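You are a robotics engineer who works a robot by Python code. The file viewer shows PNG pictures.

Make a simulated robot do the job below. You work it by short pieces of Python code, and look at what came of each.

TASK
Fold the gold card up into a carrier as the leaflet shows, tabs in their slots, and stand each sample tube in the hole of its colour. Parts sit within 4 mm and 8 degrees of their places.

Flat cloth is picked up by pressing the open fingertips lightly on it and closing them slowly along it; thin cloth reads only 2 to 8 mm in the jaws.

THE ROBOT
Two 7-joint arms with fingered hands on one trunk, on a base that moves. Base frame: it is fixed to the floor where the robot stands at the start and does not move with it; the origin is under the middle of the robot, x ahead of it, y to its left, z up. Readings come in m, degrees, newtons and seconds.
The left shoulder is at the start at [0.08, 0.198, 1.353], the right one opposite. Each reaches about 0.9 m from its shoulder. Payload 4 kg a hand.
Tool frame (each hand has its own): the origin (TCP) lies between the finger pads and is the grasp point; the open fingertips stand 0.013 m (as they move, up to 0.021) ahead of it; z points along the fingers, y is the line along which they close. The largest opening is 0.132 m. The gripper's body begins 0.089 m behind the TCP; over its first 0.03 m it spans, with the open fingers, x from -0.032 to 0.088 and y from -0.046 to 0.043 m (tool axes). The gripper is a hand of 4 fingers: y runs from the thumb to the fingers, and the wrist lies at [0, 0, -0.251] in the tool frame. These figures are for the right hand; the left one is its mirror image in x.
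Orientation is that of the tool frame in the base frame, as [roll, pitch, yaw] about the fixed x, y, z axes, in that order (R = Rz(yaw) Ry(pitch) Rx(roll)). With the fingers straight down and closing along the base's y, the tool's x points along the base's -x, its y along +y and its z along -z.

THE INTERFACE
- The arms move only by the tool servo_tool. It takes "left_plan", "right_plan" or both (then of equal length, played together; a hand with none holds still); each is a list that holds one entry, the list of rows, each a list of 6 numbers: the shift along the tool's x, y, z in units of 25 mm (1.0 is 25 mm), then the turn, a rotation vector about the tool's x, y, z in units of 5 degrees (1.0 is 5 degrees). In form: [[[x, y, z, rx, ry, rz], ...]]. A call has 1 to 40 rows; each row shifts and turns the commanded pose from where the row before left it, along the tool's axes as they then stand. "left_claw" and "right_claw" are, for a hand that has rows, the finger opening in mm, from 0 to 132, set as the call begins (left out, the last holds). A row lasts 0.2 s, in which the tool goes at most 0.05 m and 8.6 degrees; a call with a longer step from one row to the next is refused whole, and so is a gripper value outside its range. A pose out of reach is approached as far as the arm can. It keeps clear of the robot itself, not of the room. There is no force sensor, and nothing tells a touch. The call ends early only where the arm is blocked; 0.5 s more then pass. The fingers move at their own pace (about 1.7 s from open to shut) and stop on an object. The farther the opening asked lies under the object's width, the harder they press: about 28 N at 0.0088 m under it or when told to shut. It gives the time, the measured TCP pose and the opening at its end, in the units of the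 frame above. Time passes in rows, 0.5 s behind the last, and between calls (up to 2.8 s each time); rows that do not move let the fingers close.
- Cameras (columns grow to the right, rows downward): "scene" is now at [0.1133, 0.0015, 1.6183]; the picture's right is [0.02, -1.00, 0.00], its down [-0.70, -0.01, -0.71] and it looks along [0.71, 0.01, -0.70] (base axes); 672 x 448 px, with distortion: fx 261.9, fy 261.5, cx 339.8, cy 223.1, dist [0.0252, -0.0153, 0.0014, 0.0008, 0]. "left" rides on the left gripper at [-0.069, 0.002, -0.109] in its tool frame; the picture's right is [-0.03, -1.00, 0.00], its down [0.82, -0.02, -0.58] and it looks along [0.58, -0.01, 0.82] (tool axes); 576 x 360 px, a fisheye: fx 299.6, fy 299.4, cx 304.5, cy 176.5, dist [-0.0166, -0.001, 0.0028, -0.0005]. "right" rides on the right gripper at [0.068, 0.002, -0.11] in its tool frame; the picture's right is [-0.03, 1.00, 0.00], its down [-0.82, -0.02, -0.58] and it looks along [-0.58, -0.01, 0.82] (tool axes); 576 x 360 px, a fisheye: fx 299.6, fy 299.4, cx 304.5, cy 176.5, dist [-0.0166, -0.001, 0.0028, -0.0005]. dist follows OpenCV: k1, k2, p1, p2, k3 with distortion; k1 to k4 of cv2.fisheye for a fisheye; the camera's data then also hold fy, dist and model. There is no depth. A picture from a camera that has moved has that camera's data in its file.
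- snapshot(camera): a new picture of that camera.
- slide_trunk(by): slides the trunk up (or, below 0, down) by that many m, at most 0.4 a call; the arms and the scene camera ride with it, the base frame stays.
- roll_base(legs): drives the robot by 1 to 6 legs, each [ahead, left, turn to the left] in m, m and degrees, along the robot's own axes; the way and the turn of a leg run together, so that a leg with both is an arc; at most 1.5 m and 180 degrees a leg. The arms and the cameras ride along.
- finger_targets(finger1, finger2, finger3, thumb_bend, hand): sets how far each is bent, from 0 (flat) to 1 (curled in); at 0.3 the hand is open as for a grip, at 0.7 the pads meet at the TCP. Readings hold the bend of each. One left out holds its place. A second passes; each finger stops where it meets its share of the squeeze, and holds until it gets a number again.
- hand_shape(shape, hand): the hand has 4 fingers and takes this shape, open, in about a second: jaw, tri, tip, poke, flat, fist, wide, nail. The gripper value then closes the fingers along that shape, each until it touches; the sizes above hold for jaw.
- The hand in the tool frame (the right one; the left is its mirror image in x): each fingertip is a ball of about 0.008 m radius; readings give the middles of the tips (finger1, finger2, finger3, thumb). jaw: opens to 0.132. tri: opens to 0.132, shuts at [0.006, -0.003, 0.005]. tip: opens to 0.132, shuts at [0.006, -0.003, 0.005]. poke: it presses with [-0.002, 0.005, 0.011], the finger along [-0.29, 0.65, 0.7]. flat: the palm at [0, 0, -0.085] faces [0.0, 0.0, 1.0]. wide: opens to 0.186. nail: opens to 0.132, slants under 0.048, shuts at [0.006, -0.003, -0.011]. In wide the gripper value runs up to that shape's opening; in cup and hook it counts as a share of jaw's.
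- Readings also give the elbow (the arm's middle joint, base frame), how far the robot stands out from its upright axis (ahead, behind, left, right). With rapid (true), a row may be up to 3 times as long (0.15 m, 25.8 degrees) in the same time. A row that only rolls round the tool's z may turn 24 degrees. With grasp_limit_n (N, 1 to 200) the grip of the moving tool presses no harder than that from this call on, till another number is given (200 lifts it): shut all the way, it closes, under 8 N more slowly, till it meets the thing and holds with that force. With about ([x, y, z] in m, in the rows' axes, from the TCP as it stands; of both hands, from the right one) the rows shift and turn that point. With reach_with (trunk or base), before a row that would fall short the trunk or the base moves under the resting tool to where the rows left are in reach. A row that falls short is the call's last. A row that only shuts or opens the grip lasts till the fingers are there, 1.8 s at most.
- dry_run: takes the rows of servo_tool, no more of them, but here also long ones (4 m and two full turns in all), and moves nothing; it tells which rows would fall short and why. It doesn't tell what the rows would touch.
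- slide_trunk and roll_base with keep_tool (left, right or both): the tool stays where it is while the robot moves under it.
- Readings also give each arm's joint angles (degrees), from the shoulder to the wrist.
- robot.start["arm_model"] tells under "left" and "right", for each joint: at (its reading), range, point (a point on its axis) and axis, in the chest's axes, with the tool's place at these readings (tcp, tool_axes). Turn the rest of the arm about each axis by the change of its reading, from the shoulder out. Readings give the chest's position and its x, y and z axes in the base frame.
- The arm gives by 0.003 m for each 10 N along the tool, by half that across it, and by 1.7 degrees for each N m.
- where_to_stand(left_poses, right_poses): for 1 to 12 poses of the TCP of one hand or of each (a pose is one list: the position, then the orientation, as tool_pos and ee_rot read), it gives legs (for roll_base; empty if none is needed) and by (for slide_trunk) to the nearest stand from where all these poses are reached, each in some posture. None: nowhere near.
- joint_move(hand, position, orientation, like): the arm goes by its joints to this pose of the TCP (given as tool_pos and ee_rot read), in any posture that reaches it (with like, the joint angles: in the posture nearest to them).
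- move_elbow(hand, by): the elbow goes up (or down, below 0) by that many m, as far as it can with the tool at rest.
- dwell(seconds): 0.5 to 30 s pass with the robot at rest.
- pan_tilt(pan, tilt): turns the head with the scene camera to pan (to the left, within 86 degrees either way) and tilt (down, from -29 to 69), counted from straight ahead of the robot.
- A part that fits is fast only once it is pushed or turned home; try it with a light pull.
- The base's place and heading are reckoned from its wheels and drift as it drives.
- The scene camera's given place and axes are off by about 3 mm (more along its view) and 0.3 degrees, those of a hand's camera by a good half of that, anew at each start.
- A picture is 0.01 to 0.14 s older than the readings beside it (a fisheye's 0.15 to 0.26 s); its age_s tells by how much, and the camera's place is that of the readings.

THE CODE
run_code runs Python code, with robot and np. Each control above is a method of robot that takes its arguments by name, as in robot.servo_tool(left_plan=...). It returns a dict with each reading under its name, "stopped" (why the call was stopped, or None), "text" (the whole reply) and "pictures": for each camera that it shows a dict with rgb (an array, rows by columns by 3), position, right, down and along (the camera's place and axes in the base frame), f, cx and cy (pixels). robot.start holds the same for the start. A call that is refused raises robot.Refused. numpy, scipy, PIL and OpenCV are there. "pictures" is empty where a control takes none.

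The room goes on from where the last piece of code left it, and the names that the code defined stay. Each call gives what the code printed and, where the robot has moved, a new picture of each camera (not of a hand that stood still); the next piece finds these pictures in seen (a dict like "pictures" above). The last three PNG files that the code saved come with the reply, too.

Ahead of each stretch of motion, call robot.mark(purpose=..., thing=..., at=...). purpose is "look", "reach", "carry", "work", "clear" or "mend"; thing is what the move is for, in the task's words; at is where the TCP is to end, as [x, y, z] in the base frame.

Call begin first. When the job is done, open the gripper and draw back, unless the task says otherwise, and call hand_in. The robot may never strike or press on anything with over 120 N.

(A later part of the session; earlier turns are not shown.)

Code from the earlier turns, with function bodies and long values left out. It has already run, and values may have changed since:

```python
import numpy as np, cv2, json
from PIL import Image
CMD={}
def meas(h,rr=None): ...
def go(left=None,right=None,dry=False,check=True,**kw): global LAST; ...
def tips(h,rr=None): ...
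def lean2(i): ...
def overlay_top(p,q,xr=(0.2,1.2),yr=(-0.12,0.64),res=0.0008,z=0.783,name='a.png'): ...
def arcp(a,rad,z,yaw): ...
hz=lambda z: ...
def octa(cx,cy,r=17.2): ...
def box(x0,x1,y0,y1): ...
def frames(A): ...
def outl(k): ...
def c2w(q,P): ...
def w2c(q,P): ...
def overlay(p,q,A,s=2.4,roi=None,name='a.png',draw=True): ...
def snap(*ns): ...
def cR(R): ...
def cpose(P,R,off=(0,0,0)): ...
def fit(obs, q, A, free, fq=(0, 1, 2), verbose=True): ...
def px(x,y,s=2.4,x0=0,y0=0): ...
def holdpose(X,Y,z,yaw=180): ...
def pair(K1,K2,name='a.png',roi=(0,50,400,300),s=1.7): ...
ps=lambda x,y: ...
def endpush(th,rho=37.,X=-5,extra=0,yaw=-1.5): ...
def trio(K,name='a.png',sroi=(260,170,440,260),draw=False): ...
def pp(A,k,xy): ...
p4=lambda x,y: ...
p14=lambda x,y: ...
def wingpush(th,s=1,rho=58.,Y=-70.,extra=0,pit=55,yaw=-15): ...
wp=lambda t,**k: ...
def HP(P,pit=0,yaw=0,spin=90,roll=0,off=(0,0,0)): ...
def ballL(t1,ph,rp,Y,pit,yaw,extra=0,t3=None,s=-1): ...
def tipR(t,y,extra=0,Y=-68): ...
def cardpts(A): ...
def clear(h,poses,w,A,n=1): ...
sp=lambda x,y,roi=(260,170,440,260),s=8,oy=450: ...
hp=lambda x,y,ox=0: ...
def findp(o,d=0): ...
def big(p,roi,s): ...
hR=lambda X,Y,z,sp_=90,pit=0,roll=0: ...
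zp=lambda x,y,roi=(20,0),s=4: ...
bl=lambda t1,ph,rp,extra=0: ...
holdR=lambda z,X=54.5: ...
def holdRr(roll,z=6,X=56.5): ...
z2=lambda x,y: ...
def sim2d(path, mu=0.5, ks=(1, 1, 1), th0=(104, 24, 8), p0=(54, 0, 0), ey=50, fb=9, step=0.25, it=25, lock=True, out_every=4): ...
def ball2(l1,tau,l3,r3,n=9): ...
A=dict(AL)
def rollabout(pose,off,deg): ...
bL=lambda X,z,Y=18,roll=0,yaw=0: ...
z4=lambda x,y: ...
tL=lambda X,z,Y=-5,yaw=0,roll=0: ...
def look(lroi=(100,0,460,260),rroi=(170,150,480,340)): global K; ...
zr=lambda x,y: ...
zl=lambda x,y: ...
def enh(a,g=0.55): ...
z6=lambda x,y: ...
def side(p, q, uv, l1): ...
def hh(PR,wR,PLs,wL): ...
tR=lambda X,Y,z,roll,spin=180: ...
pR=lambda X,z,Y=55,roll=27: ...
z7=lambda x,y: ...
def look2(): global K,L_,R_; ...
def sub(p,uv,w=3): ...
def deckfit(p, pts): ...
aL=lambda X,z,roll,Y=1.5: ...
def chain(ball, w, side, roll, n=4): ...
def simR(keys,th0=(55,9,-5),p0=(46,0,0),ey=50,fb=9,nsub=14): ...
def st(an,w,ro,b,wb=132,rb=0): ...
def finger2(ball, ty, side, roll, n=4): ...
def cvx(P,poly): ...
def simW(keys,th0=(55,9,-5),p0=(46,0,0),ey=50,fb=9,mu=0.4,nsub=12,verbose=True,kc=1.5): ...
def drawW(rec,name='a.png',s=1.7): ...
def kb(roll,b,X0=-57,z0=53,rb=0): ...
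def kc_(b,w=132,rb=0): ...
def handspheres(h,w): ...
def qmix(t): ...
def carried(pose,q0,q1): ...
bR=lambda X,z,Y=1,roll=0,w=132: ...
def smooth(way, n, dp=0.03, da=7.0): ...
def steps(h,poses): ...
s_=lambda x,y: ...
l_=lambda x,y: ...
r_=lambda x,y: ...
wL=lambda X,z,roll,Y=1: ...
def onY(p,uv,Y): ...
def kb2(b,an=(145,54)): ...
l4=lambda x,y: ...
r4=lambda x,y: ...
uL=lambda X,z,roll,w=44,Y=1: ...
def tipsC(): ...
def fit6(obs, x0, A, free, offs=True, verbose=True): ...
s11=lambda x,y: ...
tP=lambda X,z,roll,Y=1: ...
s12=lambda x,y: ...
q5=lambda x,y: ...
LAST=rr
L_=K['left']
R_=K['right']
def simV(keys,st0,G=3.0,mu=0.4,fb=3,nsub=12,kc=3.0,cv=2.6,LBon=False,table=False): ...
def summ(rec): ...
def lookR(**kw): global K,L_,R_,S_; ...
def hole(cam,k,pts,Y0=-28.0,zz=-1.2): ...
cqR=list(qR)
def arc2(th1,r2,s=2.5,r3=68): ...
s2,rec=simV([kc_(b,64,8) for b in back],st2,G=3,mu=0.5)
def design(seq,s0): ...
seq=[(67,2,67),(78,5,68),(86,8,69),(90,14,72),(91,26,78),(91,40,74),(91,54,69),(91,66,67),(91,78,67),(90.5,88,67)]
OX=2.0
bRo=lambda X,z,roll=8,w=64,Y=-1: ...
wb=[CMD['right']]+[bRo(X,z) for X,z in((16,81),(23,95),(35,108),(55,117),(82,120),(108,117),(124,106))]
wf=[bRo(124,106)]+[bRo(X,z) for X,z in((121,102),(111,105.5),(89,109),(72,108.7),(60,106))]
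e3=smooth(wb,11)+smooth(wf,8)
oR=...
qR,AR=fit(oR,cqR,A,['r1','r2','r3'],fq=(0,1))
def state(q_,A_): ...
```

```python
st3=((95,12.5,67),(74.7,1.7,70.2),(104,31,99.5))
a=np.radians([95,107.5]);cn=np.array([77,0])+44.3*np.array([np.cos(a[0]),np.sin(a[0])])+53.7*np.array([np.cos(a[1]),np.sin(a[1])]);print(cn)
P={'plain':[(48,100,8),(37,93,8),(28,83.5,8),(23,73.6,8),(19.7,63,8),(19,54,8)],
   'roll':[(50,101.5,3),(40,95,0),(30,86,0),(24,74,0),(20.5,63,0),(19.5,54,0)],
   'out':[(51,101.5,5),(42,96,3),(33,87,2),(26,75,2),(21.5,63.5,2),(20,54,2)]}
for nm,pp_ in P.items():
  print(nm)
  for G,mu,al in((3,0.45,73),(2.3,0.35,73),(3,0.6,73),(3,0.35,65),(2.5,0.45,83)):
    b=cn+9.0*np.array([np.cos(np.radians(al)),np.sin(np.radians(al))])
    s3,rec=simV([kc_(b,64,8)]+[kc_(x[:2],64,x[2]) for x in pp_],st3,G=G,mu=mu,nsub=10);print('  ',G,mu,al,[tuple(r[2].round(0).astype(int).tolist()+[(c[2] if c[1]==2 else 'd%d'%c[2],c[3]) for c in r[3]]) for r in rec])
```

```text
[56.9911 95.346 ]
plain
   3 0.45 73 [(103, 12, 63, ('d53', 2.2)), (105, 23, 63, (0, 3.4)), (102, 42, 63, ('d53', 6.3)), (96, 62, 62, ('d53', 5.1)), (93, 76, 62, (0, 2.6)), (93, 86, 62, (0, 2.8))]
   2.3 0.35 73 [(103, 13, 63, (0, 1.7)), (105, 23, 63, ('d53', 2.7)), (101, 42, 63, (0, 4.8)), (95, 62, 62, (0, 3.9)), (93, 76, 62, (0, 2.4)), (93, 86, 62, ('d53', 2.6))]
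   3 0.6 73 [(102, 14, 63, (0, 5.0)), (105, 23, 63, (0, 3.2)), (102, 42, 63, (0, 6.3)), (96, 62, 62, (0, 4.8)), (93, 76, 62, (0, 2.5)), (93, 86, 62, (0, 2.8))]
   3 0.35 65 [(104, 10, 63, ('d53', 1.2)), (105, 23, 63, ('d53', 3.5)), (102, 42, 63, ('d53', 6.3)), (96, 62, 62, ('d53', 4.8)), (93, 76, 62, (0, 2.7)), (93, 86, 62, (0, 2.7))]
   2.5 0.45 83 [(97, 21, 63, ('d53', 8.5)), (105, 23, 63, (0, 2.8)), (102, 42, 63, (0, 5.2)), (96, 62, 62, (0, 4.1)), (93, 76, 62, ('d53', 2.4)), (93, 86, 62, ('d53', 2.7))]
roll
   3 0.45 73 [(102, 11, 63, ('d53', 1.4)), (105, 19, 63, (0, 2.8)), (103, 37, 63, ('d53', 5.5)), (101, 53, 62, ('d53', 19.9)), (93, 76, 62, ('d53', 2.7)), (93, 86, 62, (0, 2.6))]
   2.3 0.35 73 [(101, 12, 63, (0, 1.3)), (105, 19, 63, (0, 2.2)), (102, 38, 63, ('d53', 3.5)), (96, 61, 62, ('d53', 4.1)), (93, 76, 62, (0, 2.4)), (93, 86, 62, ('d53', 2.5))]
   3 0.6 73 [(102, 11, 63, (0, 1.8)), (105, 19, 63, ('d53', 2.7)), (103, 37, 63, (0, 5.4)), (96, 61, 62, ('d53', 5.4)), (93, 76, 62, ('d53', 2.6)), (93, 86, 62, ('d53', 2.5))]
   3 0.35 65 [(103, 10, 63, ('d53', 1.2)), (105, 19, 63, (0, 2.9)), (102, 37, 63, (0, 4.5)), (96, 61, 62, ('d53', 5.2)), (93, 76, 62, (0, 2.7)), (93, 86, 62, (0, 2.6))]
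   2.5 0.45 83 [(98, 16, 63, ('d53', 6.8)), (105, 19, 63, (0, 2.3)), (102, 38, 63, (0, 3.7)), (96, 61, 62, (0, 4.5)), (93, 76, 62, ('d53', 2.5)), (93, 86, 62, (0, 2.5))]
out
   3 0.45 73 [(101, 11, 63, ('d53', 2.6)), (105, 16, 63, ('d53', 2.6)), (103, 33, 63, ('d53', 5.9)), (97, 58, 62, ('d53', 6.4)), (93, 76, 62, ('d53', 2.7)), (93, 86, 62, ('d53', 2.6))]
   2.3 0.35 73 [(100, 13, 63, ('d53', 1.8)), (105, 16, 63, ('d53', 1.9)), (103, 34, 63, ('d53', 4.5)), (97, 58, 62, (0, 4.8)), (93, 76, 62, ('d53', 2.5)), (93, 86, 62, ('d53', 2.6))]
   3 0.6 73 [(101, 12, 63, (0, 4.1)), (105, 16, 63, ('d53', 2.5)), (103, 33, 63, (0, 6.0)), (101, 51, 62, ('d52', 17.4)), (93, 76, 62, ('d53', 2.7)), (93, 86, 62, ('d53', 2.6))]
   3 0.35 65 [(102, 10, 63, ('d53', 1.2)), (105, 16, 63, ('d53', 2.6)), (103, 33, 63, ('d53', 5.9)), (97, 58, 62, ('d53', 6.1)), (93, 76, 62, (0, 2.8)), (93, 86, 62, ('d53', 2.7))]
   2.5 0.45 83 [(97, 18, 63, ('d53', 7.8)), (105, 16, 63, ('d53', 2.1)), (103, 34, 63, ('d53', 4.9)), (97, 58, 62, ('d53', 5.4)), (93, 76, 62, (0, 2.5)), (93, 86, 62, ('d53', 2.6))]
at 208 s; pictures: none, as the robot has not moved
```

```python
pp_=[(48,100.5,8),(37,95,8),(28,90.5,8),(24,81.5,8),(21.5,71.5,8),(19,62,8),(18,53,8)]
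for G,mu,al,dx,dzz in((3,0.45,73,0,0),(2.3,0.35,73,0,0),(3,0.7,73,0,0),(3,0.45,73,2,-1.5),(3,0.45,73,-2,1.5),(2.5,0.45,83,0,2)):
    b=cn+9.0*np.array([np.cos(np.radians(al)),np.sin(np.radians(al))])
    s3,rec=simV([kc_(b,64,8)]+[kc_((x[0]+dx,x[1]+dzz),64,x[2]) for x in pp_],st3,G=G,mu=mu,nsub=10);print('  ',G,mu,al,dx,dzz,[tuple(r[2].round(0).astype(int).tolist()+[(c[2] if c[1]==2 else 'd%d'%c[2],c[3]) for c in r[3]]) for r in rec[1:]])
```

```text
3 0.45 73 0 0 [(105, 21, 63, ('d53', 3.1)), (104, 30, 63, ('d53', 5.8)), (99, 48, 62, ('d53', 7.5)), (95, 65, 62, (0, 4.3)), (93, 77, 62, ('d53', 2.6)), (93, 87, 62, ('d53', 2.5))]
   2.3 0.35 73 0 0 [(105, 21, 63, ('d53', 2.5)), (104, 30, 63, ('d53', 4.8)), (100, 48, 62, ('d53', 4.5)), (94, 65, 62, ('d53', 3.6)), (93, 77, 62, ('d53', 2.5)), (93, 87, 62, ('d53', 2.5))]
   3 0.7 73 0 0 [(105, 21, 63, ('d53', 2.8)), (104, 30, 63, (0, 4.9)), (99, 48, 62, ('d53', 7.6)), (95, 65, 62, (0, 4.1)), (93, 77, 62, ('d53', 2.4)), (93, 87, 62, ('d53', 2.4))]
   3 0.45 73 2 -1.5 [(105, 21, 63, (0, 3.1)), (103, 33, 63, ('d53', 5.4)), (101, 47, 62, (0, 10.9)), (94, 68, 62, ('d53', 3.0)), (93, 79, 62, (0, 2.7)), (93, 87, 62, (0, 25.2))]
   3 0.45 73 -2 1.5 [(105, 18, 63, ('d53', 2.4)), (105, 25, 64, (3, 4.6)), (99, 44, 68, (0, 9.3)), (94, 62, 64, ('d53', 5.7)), (93, 74, 63, ('d53', 3.8)), (92, 84, 63, ('d53', 2.7))]
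   2.5 0.45 83 0 2 [(104, 19, 63, ('d53', 7.1)), (105, 25, 63, (1, 3.9)), (98, 46, 63, ('d53', 7.4)), (94, 63, 63, ('d53', 4.7)), (93, 75, 62, ('d53', 3.3)), (93, 85, 62, ('d53', 2.7))]
at 208 s; pictures: none, as the robot has not moved
```

```python
cq=list(cqR)
e4=smooth([CMD['right']]+[bRo(X,z) for X,z in((48,100.5),(37,95),(28.5,90),(24.5,81),(22.5,71))],9);steps('right',e4)
robot.mark(purpose='work',thing='gold card (right deck down)',at=[float(x) for x in e4[-1][0]])
go(right=e4)
lookR(r1=94,r2=66,r3=63)
```

```text
right mm [3, 7, 7, 7, 7, 6, 7, 7, 4] deg [0.0, 0.0, 0.0, 0.0, 0.0, 0.0, 0.0, 0.0, 0.0]
t 210.5 stopped None
  left pos [ 1.2354 -0.5293  0.7972] err mm [-1.4 -0.1  4.2] deg [ 0.2 -0.8  0.2] w 0.0328 q [-18.3, 7.4, 29.5, 69.9, 128.8, 135.7, 60.1]
  right pos [ 1.3601 -0.5832  0.8684] err mm [ 1.6  1.8 15.5] deg [1.6 1.6 0.6] w 0.0615 q [-9.5, -1.8, 54.6, 59.8, 134.1, 143.2, 43.1]
NOTE ["right joints allow a turn about the tool's z of: [140.0, -230.0]"]
Traceback (most recent call last):
  File "code183", line 4, in <module>
    go(right=e4)
    ~~^^^^^^^^^^
  File "code19", line 21, in go
    if rr['stopped'] or np.linalg.norm(p-CMD[h][0])>0.012 or Rot.from_matrix(R@CMD[h][1].T).magnitude()>np.radians(6): raise Short(h+' did not arrive')
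                                                                                                                       ^^^^^^^^^^^^^^^^^^^^^^^^^^^^^^^^
Short: right did not arrive
at 211 s; pictures: scene, right, left
```

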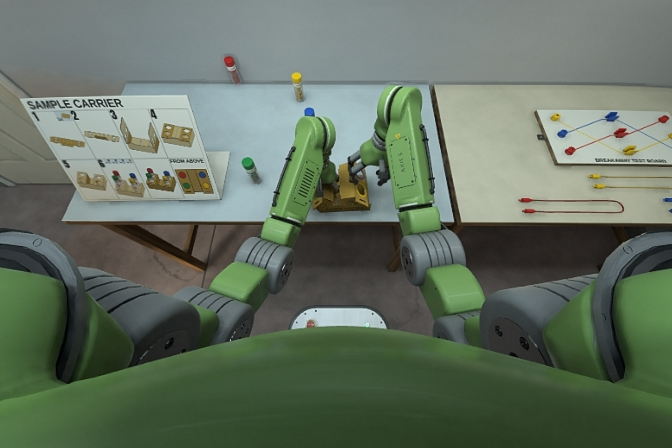

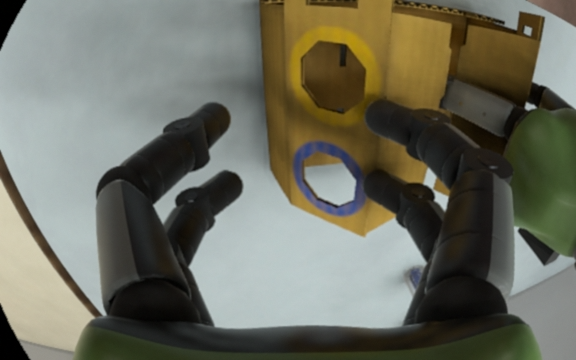

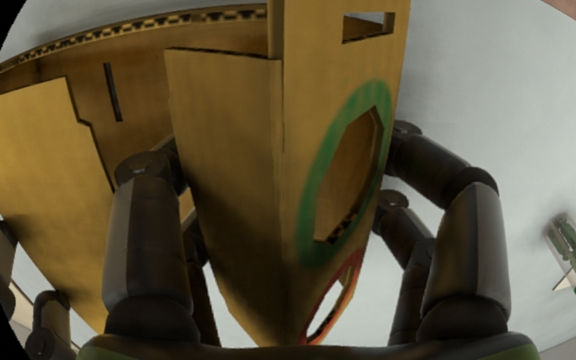

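```python
lookR(r1=105,r2=33,r3=63)
print(LAST['left_fingertips'],LAST['right_fingertips'])
Image.fromarray(enh(big(L_,(0,0,300,200),5),.6)).save('c.png')
```

```text
left [[-47.2, -17.4, 9.3], [-47.4, 19.3, 9.1], [-93.1, 19.4, 10.0], [-95.7, -16.8, 9.4]]
right [[33.0, -17.4, 88.1], [30.5, 19.2, 88.9], [103.9, 20.0, 74.3], [104.4, -15.8, 74.5]]
[[-0.0187, 0.0233, 0.0051], [0.018, 0.0229, 0.0056], [0.0178, -0.0228, 0.005], [-0.0184, -0.0252, 0.0053]] [[0.0183, 0.0326, 0.0033], [-0.0183, 0.0347, 0.0034], [-0.0181, -0.0401, 0.0049], [0.0177, -0.0401, 0.0042]]
at 211 s; pictures: b.png, a.png, c.png
```

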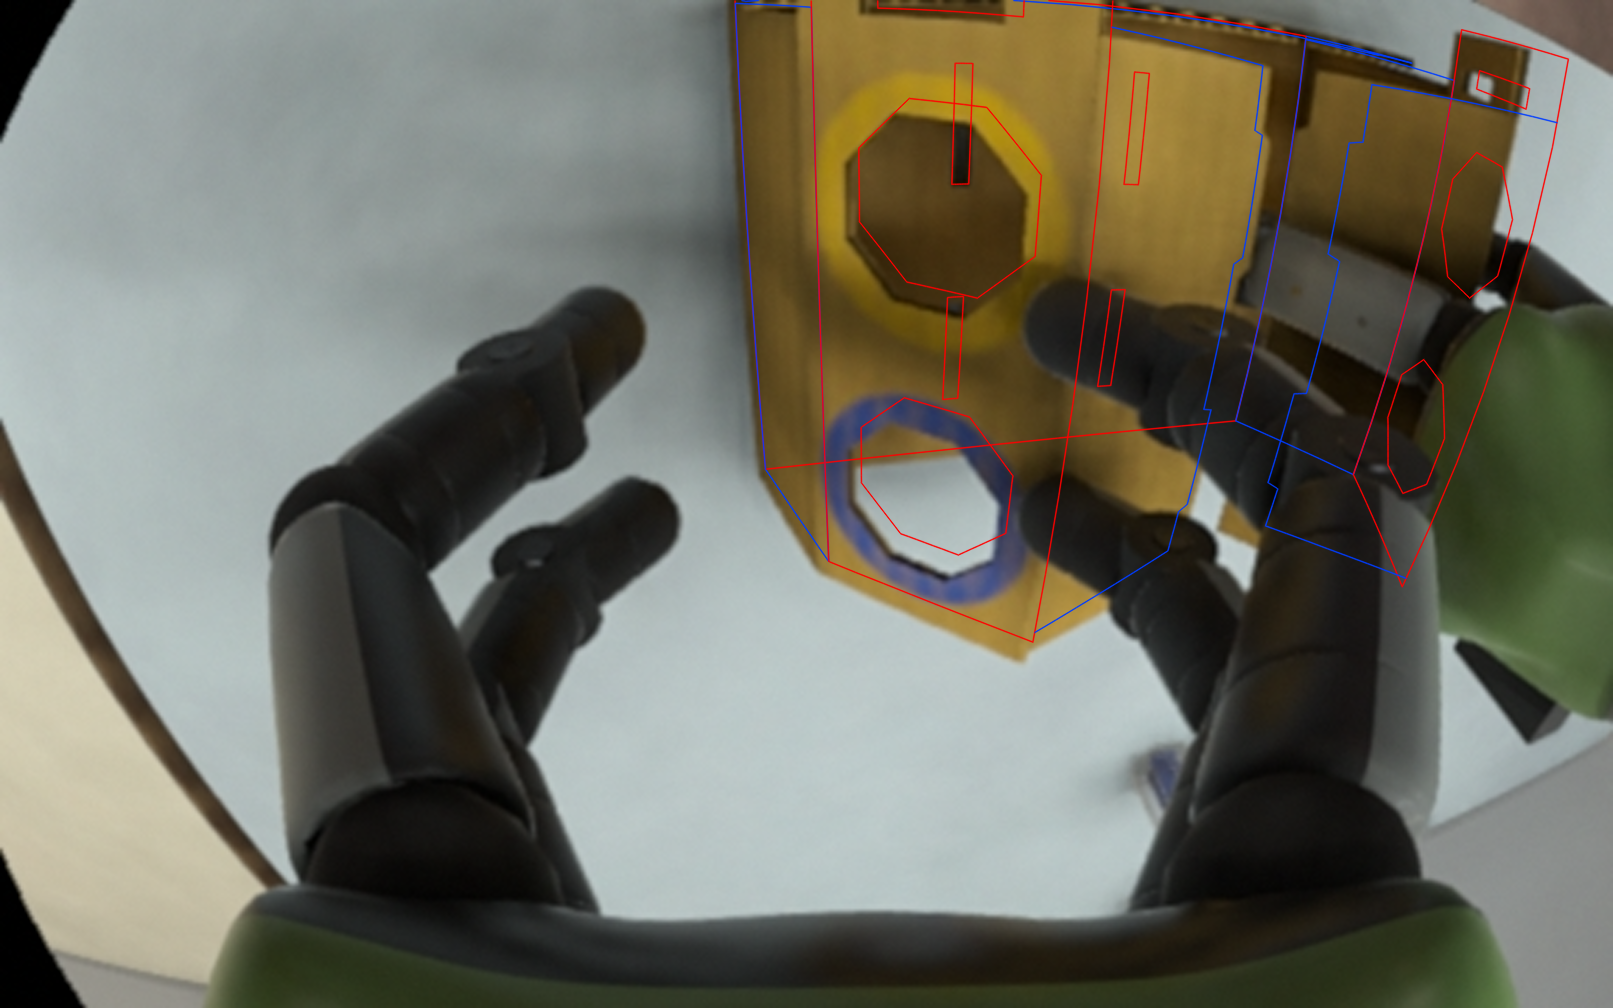

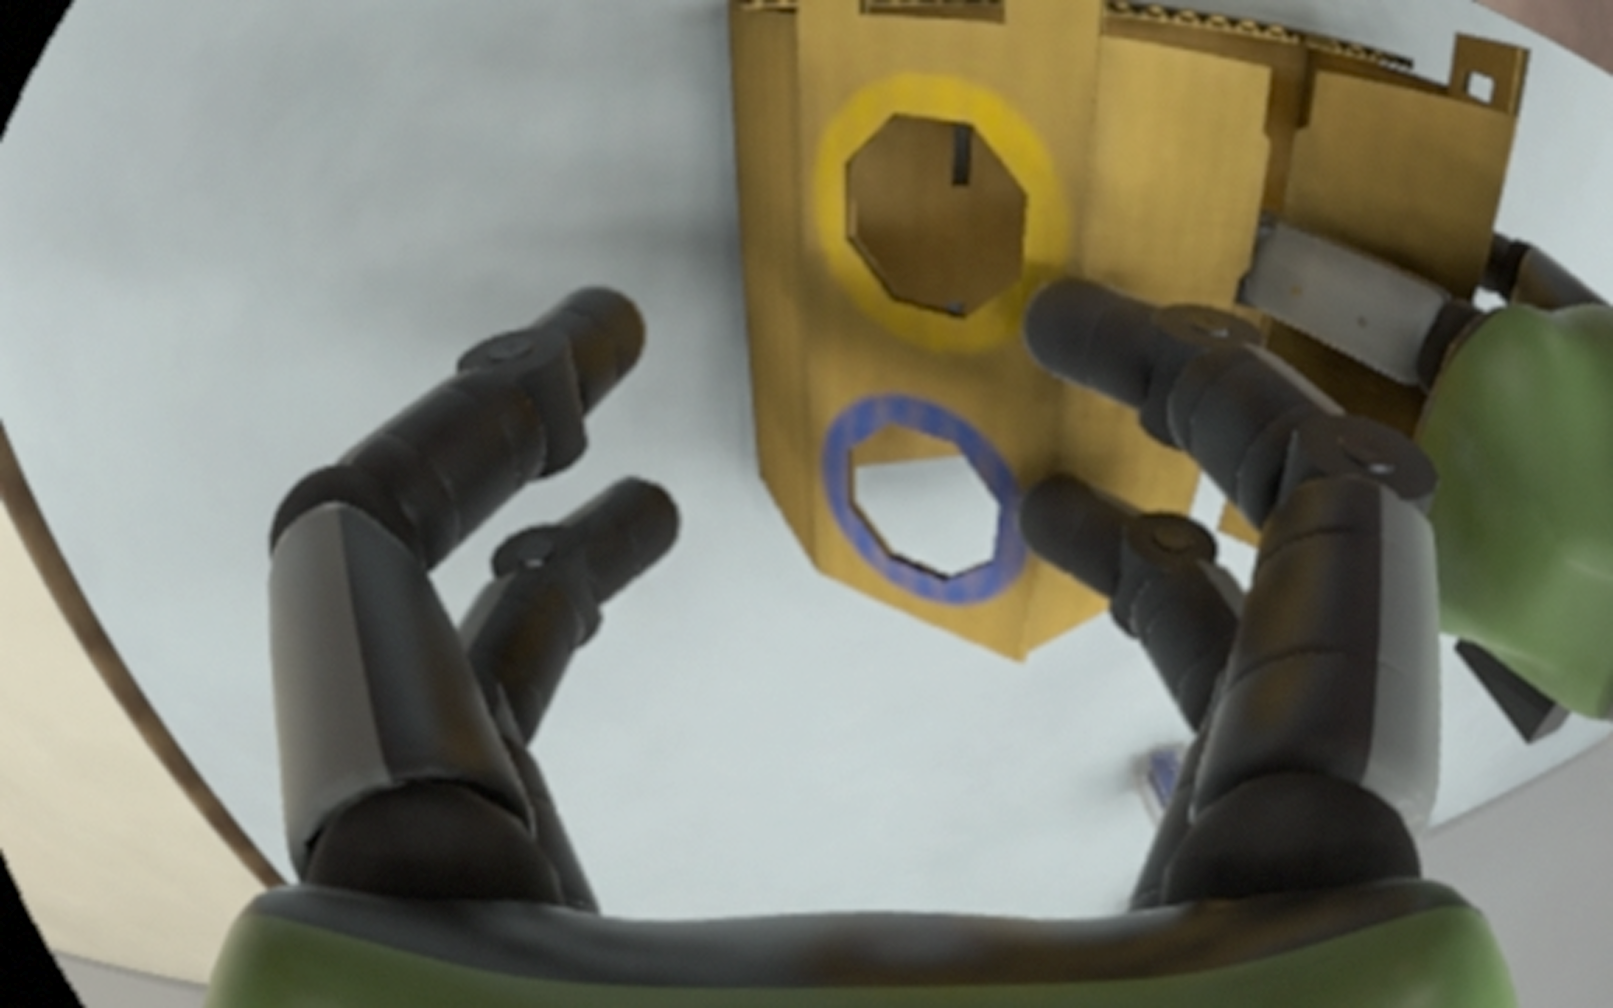

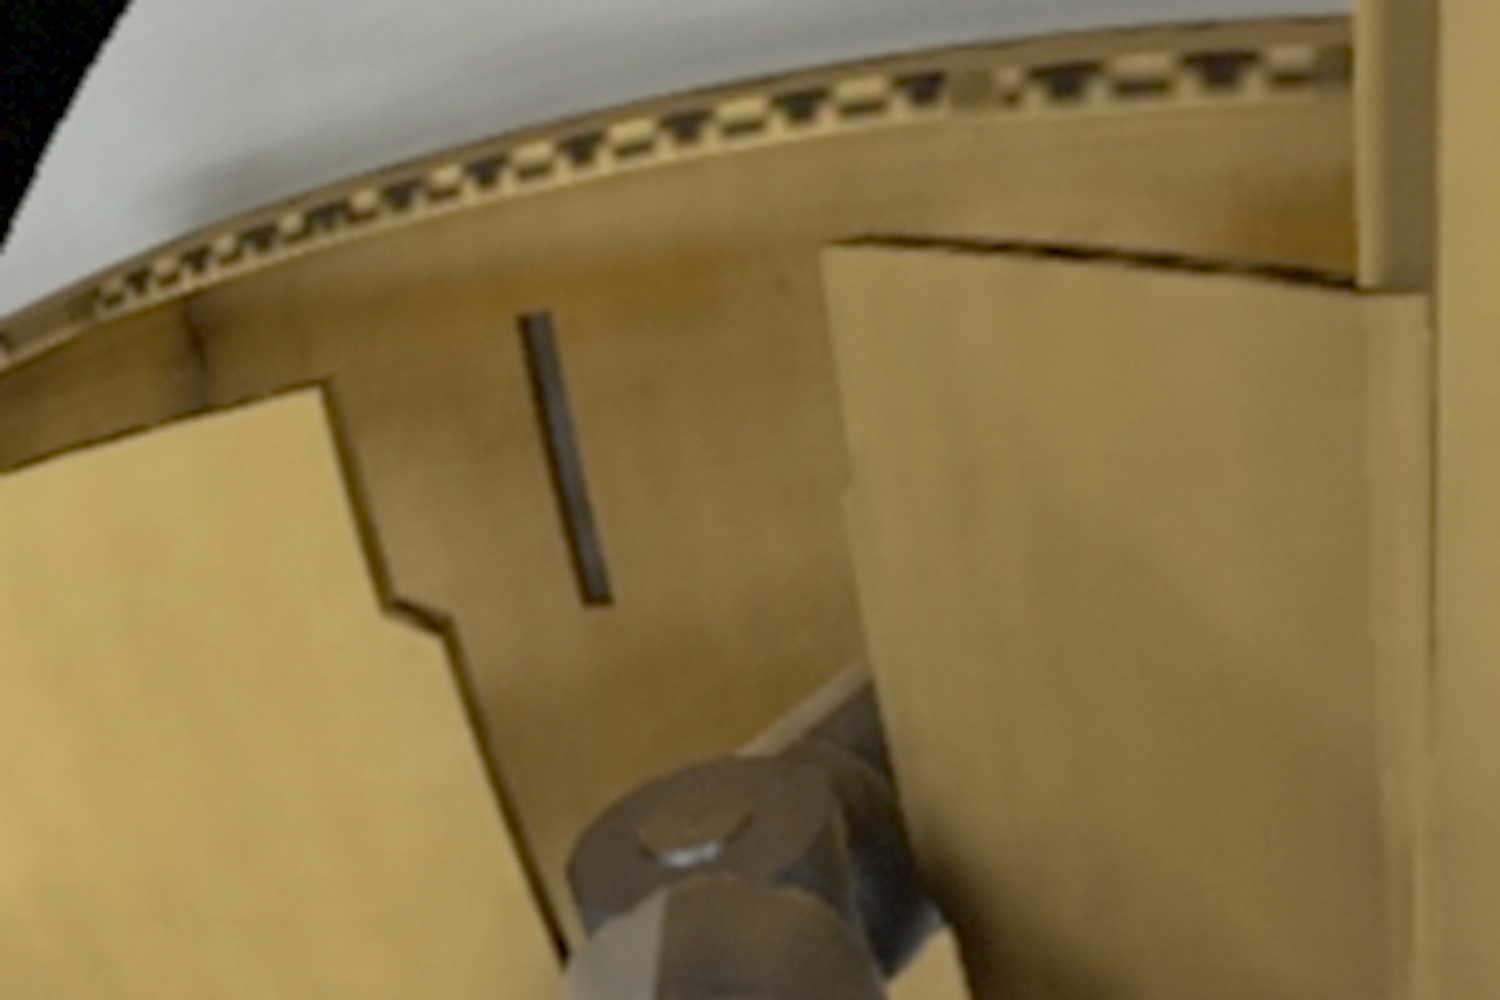

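```python
cq=list(cqR)
e5=[bRo(X,z) for X,z in((22.5,76),(22.5,83),(23.5,88),(25,90.5))]
robot.mark(purpose='mend',thing='gold card (ease the wedged lug)',at=[float(x) for x in e5[-1][0]])
go(right=e5)
lookR(r1=104,r2=26,r3=66)
print(LAST['left_fingertips'],LAST['right_fingertips'])
```

```text
t 212.1 stopped None
  left pos [ 1.2316 -0.5274  0.7962] err mm [-5.2  1.8  3.2] deg [-0.4 -1.  -0. ] w 0.0285 q [-17.9, 6.9, 30.0, 70.2, 128.8, 136.2, 59.4]
  right pos [ 1.3644 -0.5849  0.8742] err mm [3.6 1.1 1.8] deg [ 0.2 -0.1  0.3] w 0.0661 q [-10.0, -2.5, 57.1, 58.5, 130.2, 145.6, 41.6]
NOTE ["right joints allow a turn about the tool's z of: [140.0, -230.0]"]
left [[-54.5, -16.3, 10.3], [-55.3, 19.5, 9.7], [-98.1, 19.8, 8.5], [-99.0, -16.1, 7.1]]
right [[28.8, -16.3, 90.4], [25.8, 18.2, 92.0], [109.1, 19.8, 81.3], [109.4, -16.0, 81.9]]
[[-0.0178, 0.0203, 0.0034], [0.018, 0.0191, 0.0041], [0.0179, -0.0237, 0.0052], [-0.018, -0.0242, 0.0065]] [[0.0175, 0.0409, 0.007], [-0.017, 0.0438, 0.0059], [-0.0181, -0.0401, 0.0049], [0.0177, -0.0401, 0.0042]]
at 212 s; pictures: scene, right, left, b.png, a.png, c.png
```

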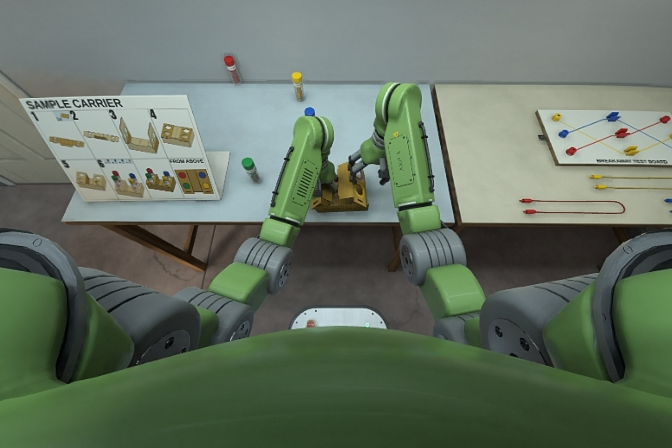

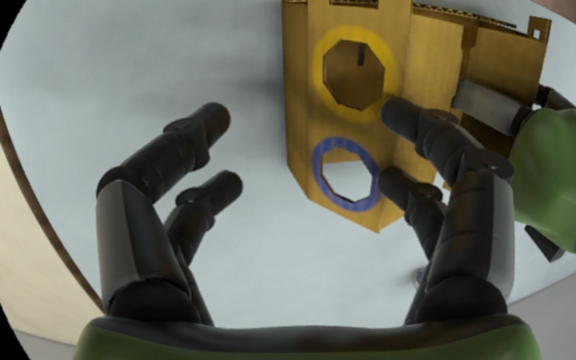

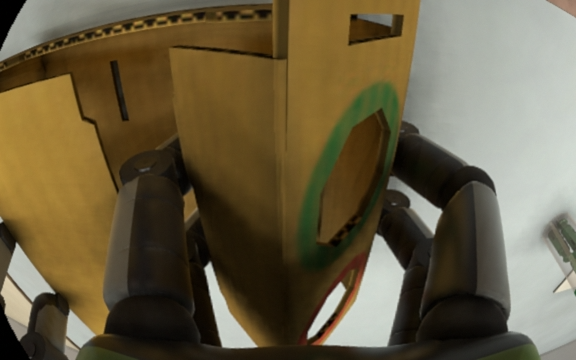

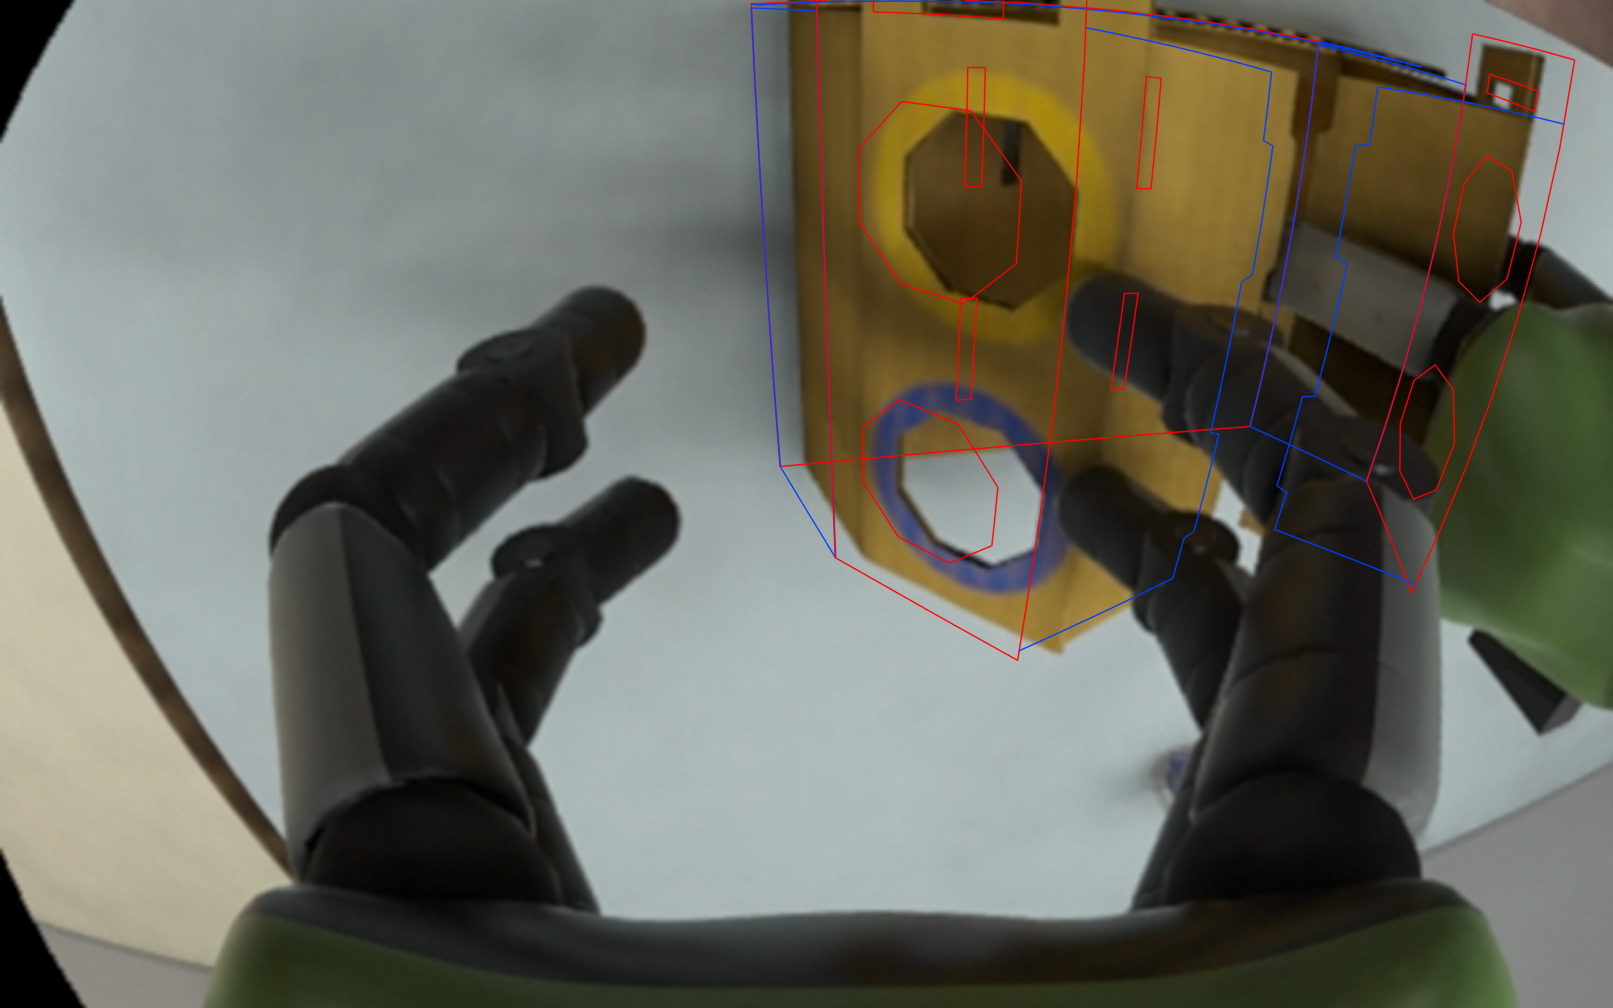

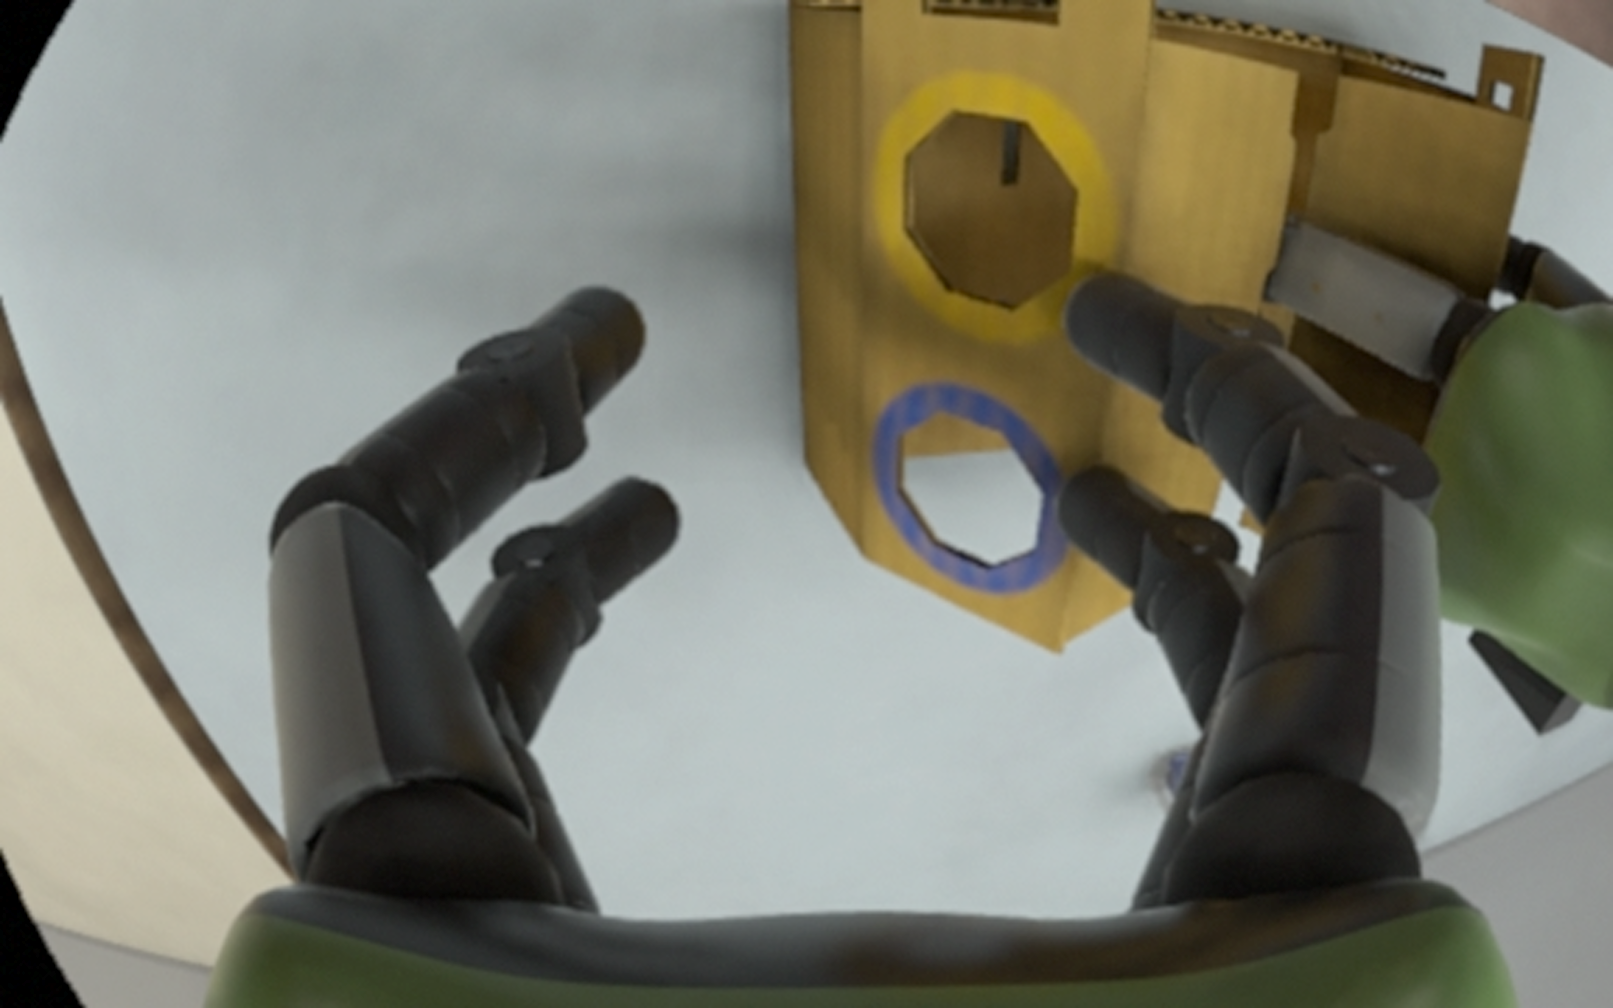

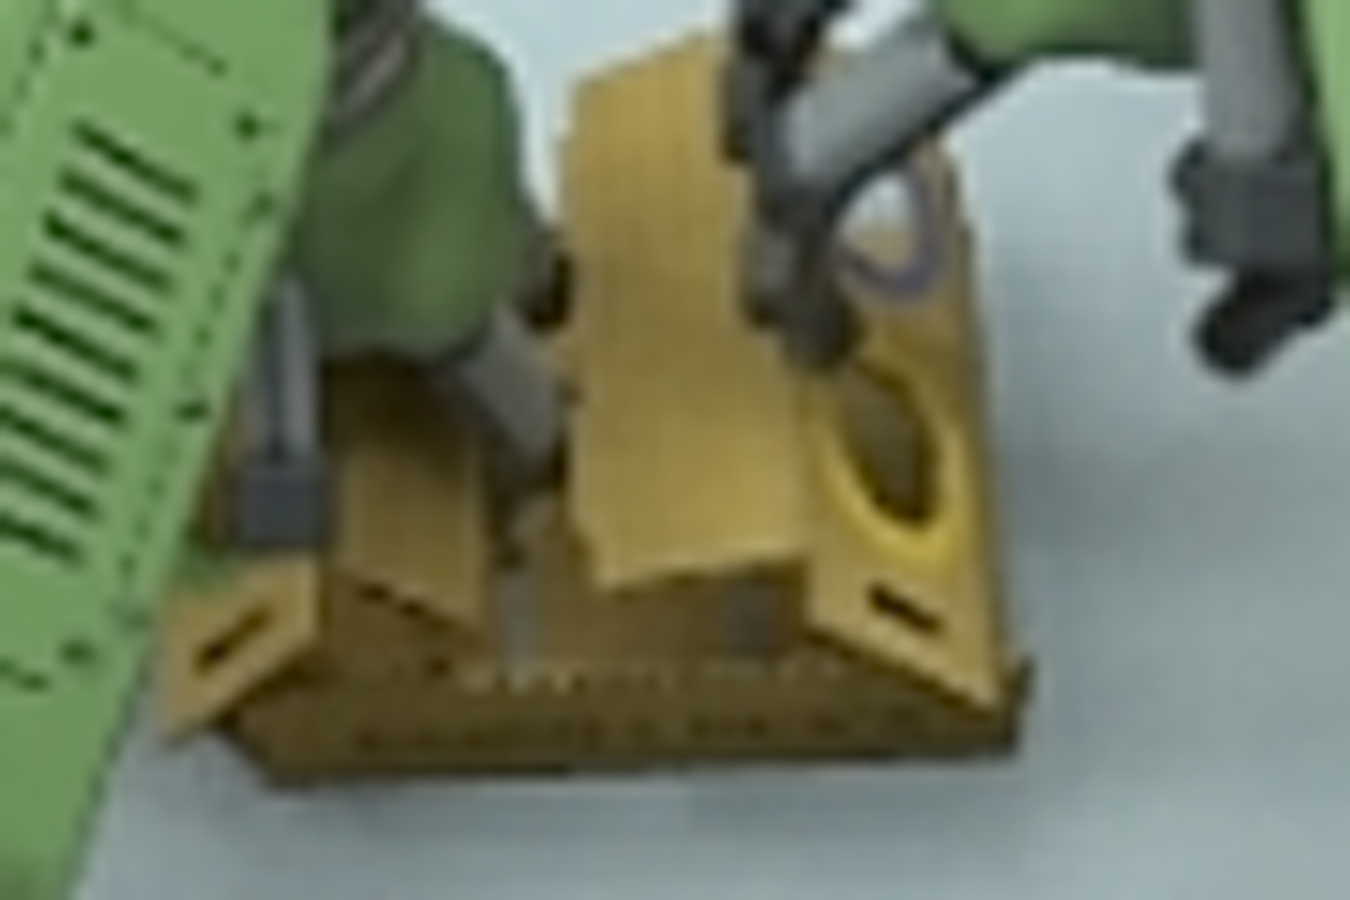

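```python
oR=hole(R_,'r2',dict(fl=(954,110),fr=(1027,120),rf=(1079,190),rb=(1073,272),br=(1013,311),lf=(905,158),lb=(904,233)))+[(R_,'r2',(54.7,63.5,-1.2),l_(1062,655)),(R_,'r2',(-0.5,63.5,-1.2),l_(863,555)),(R_,'r3',(43.5,-58,-1.2),l_(1297,72)),(R_,'r3',(43.5,-45,-1.2),l_(1289,131)),(R_,'r1',(0,63.5,-1.2),l_(805,465)),(R_,'e',(43,-77,0),l_(1444,74)),(R_,'r2',(13.5,-62.3,-1.2),l_(921,12)),(R_,'r2',(39.5,-62.3,-1.2),l_(1058,25)),(R_,'base',(24,-15.5,1.2),l_(1010,184))]
qR,AR=fit(oR,cqR,A,['r1','r2','r3'],fq=(0,1,2));state(qR,AR)
T,R=CMD['right'];print('cmd ball',w2c(qR,T+R@np.array([0,0.040,0.005])).round(1),'TCP err',(w2c(qR,meas('right')[0])-w2c(qR,T)).round(1),'left err',(w2c(qR,meas('left')[0])-w2c(qR,CMD['left'][0])).round(1))
Image.fromarray(enh(big(R_,(330,60,480,250),7),.6)).save('a.png')
```

```text
[0.8704 0.0941 3.3545 0.7825] {'e': 89.0, 'r1': 103.8, 'r2': 29.0, 'r3': 69.9, 'l1': 55.0, 'l2': 57.0, 'l3': 105.0} res [[-0.6, -0.0], [-0.8, 0.3], [-1.1, -0.0], [-1.5, -0.7], [0.1, -0.7], [-0.1, -0.4], [0.1, -1.4], [0.4, -0.7], [1.2, 0.2], [-0.2, 0.9], [-0.3, 2.9], [0.9, -0.2], [0.2, -0.0], [1.0, 0.5], [1.0, -0.3], [-0.4, 1.4]]
pts [[66.4, 43.0], [29.9, 82.4], [-13.0, 64.5]] ball [36.5 91.2] [118.4  81.6] s -9.4 n 5.6 alpha 53.0
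cmd ball [36.2 -1.2 90.5] TCP err [2.8 2.5 1.8] left err [-5.5 -0.4  3.2]
at 212 s; pictures: a.png
```

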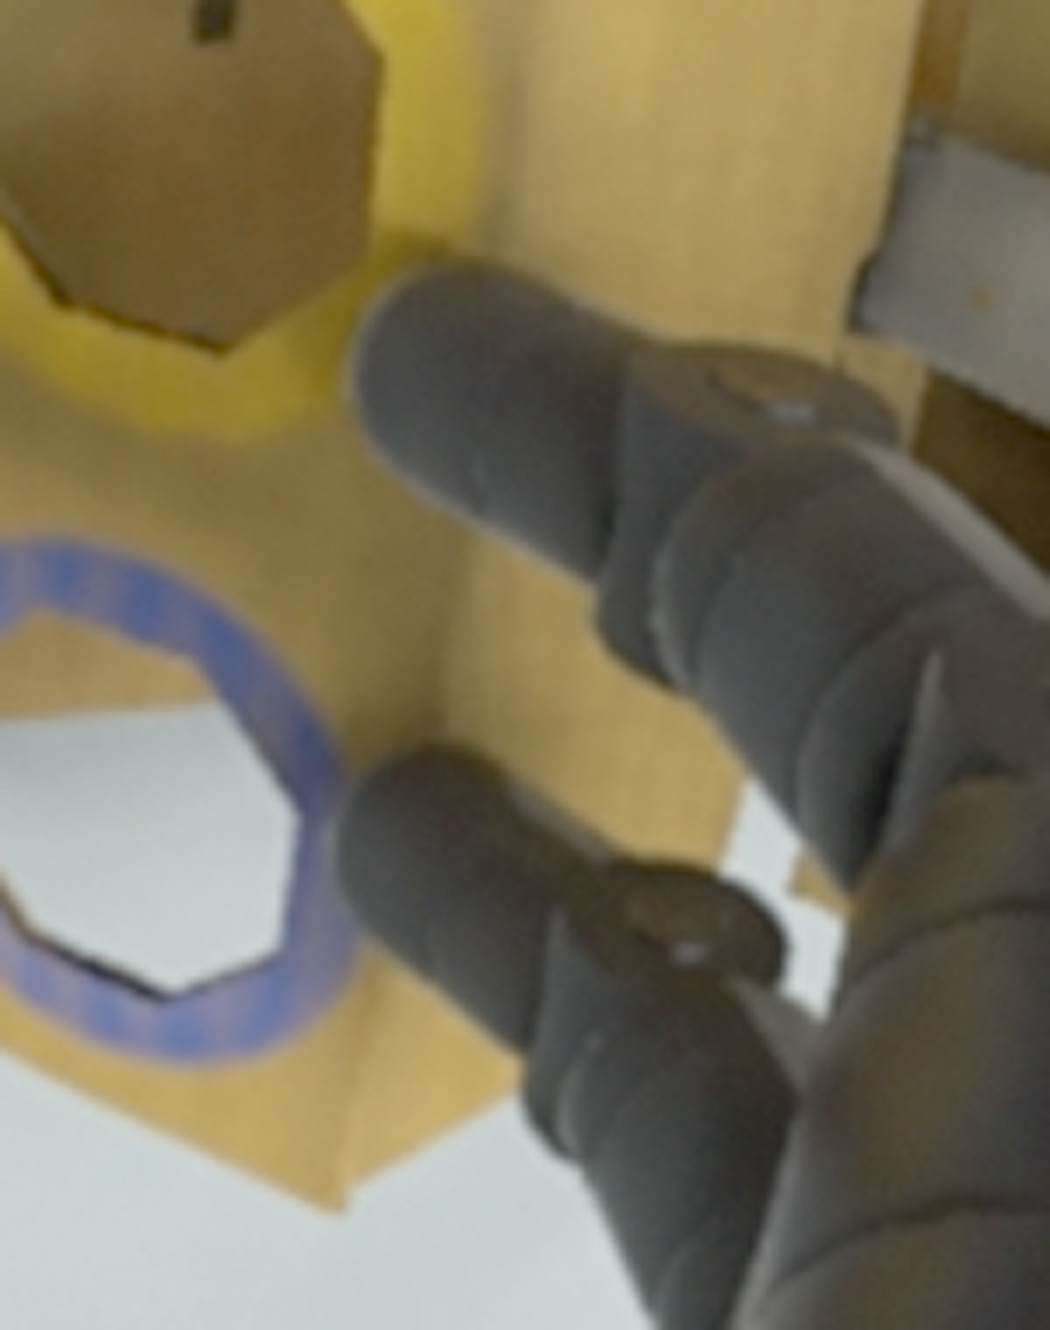

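```python
cqR=list(qR);cq=list(cqR)
Tl,Rl=CMD['left'];dl=w2c(cq,meas('left')[0])-w2c(cq,Tl);hL=[(c2w(cq,w2c(cq,Tl)+np.array([dl[0]+1,0,-1.5])*t)[0],Rl) for t in(0.5,1)]
OX=3.0   # reading offset 2.5 + small lag
e6=smooth([CMD['right']]+[bRo(X,z) for X,z in((41,98),(51,105),(60,108.8),(67,110))],7);steps('right',e6)
robot.mark(purpose='mend',thing='gold card (fingertips over the corner)',at=[float(x) for x in e6[-1][0]])
go(left=hL,right=e6)
lookR(r1=88,r2=9,r3=69)
```

```text
right mm [3, 7, 7, 7, 7, 7, 3] deg [0.0, 0.0, 0.0, 0.0, 0.0, 0.0, 0.0]
t 214.2 stopped None
  left pos [ 1.2352 -0.5274  0.7977] err mm [2.5 0.  6.2] deg [-0.1 -1.  -0. ] w 0.0341 q [-18.1, 7.0, 30.1, 70.2, 128.7, 136.3, 59.4]
  right pos [ 1.3901 -0.5983  0.8919] err mm [-1.8  1.   0. ] deg [0.3 0.1 0.4] w 0.0642 q [-6.2, -4.4, 62.8, 56.0, 127.0, 150.1, 34.4]
NOTE ["left joints allow a turn about the tool's z of: [240.0, -110.0]", "right joints allow a turn about the tool's z of: [150.0, -220.0]"]
left [[-36.4, -14.9, 9.3], [-38.7, 20.4, 11.7], [-85.6, 20.9, 10.1], [-86.7, -15.0, 8.5]]
right [[68.2, -19.1, 110.8], [68.8, 16.5, 109.8], [147.1, 17.6, 98.9], [147.4, -18.2, 99.5]]
at 214 s; pictures: scene, right, left, b.png, a.png, c.png
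```

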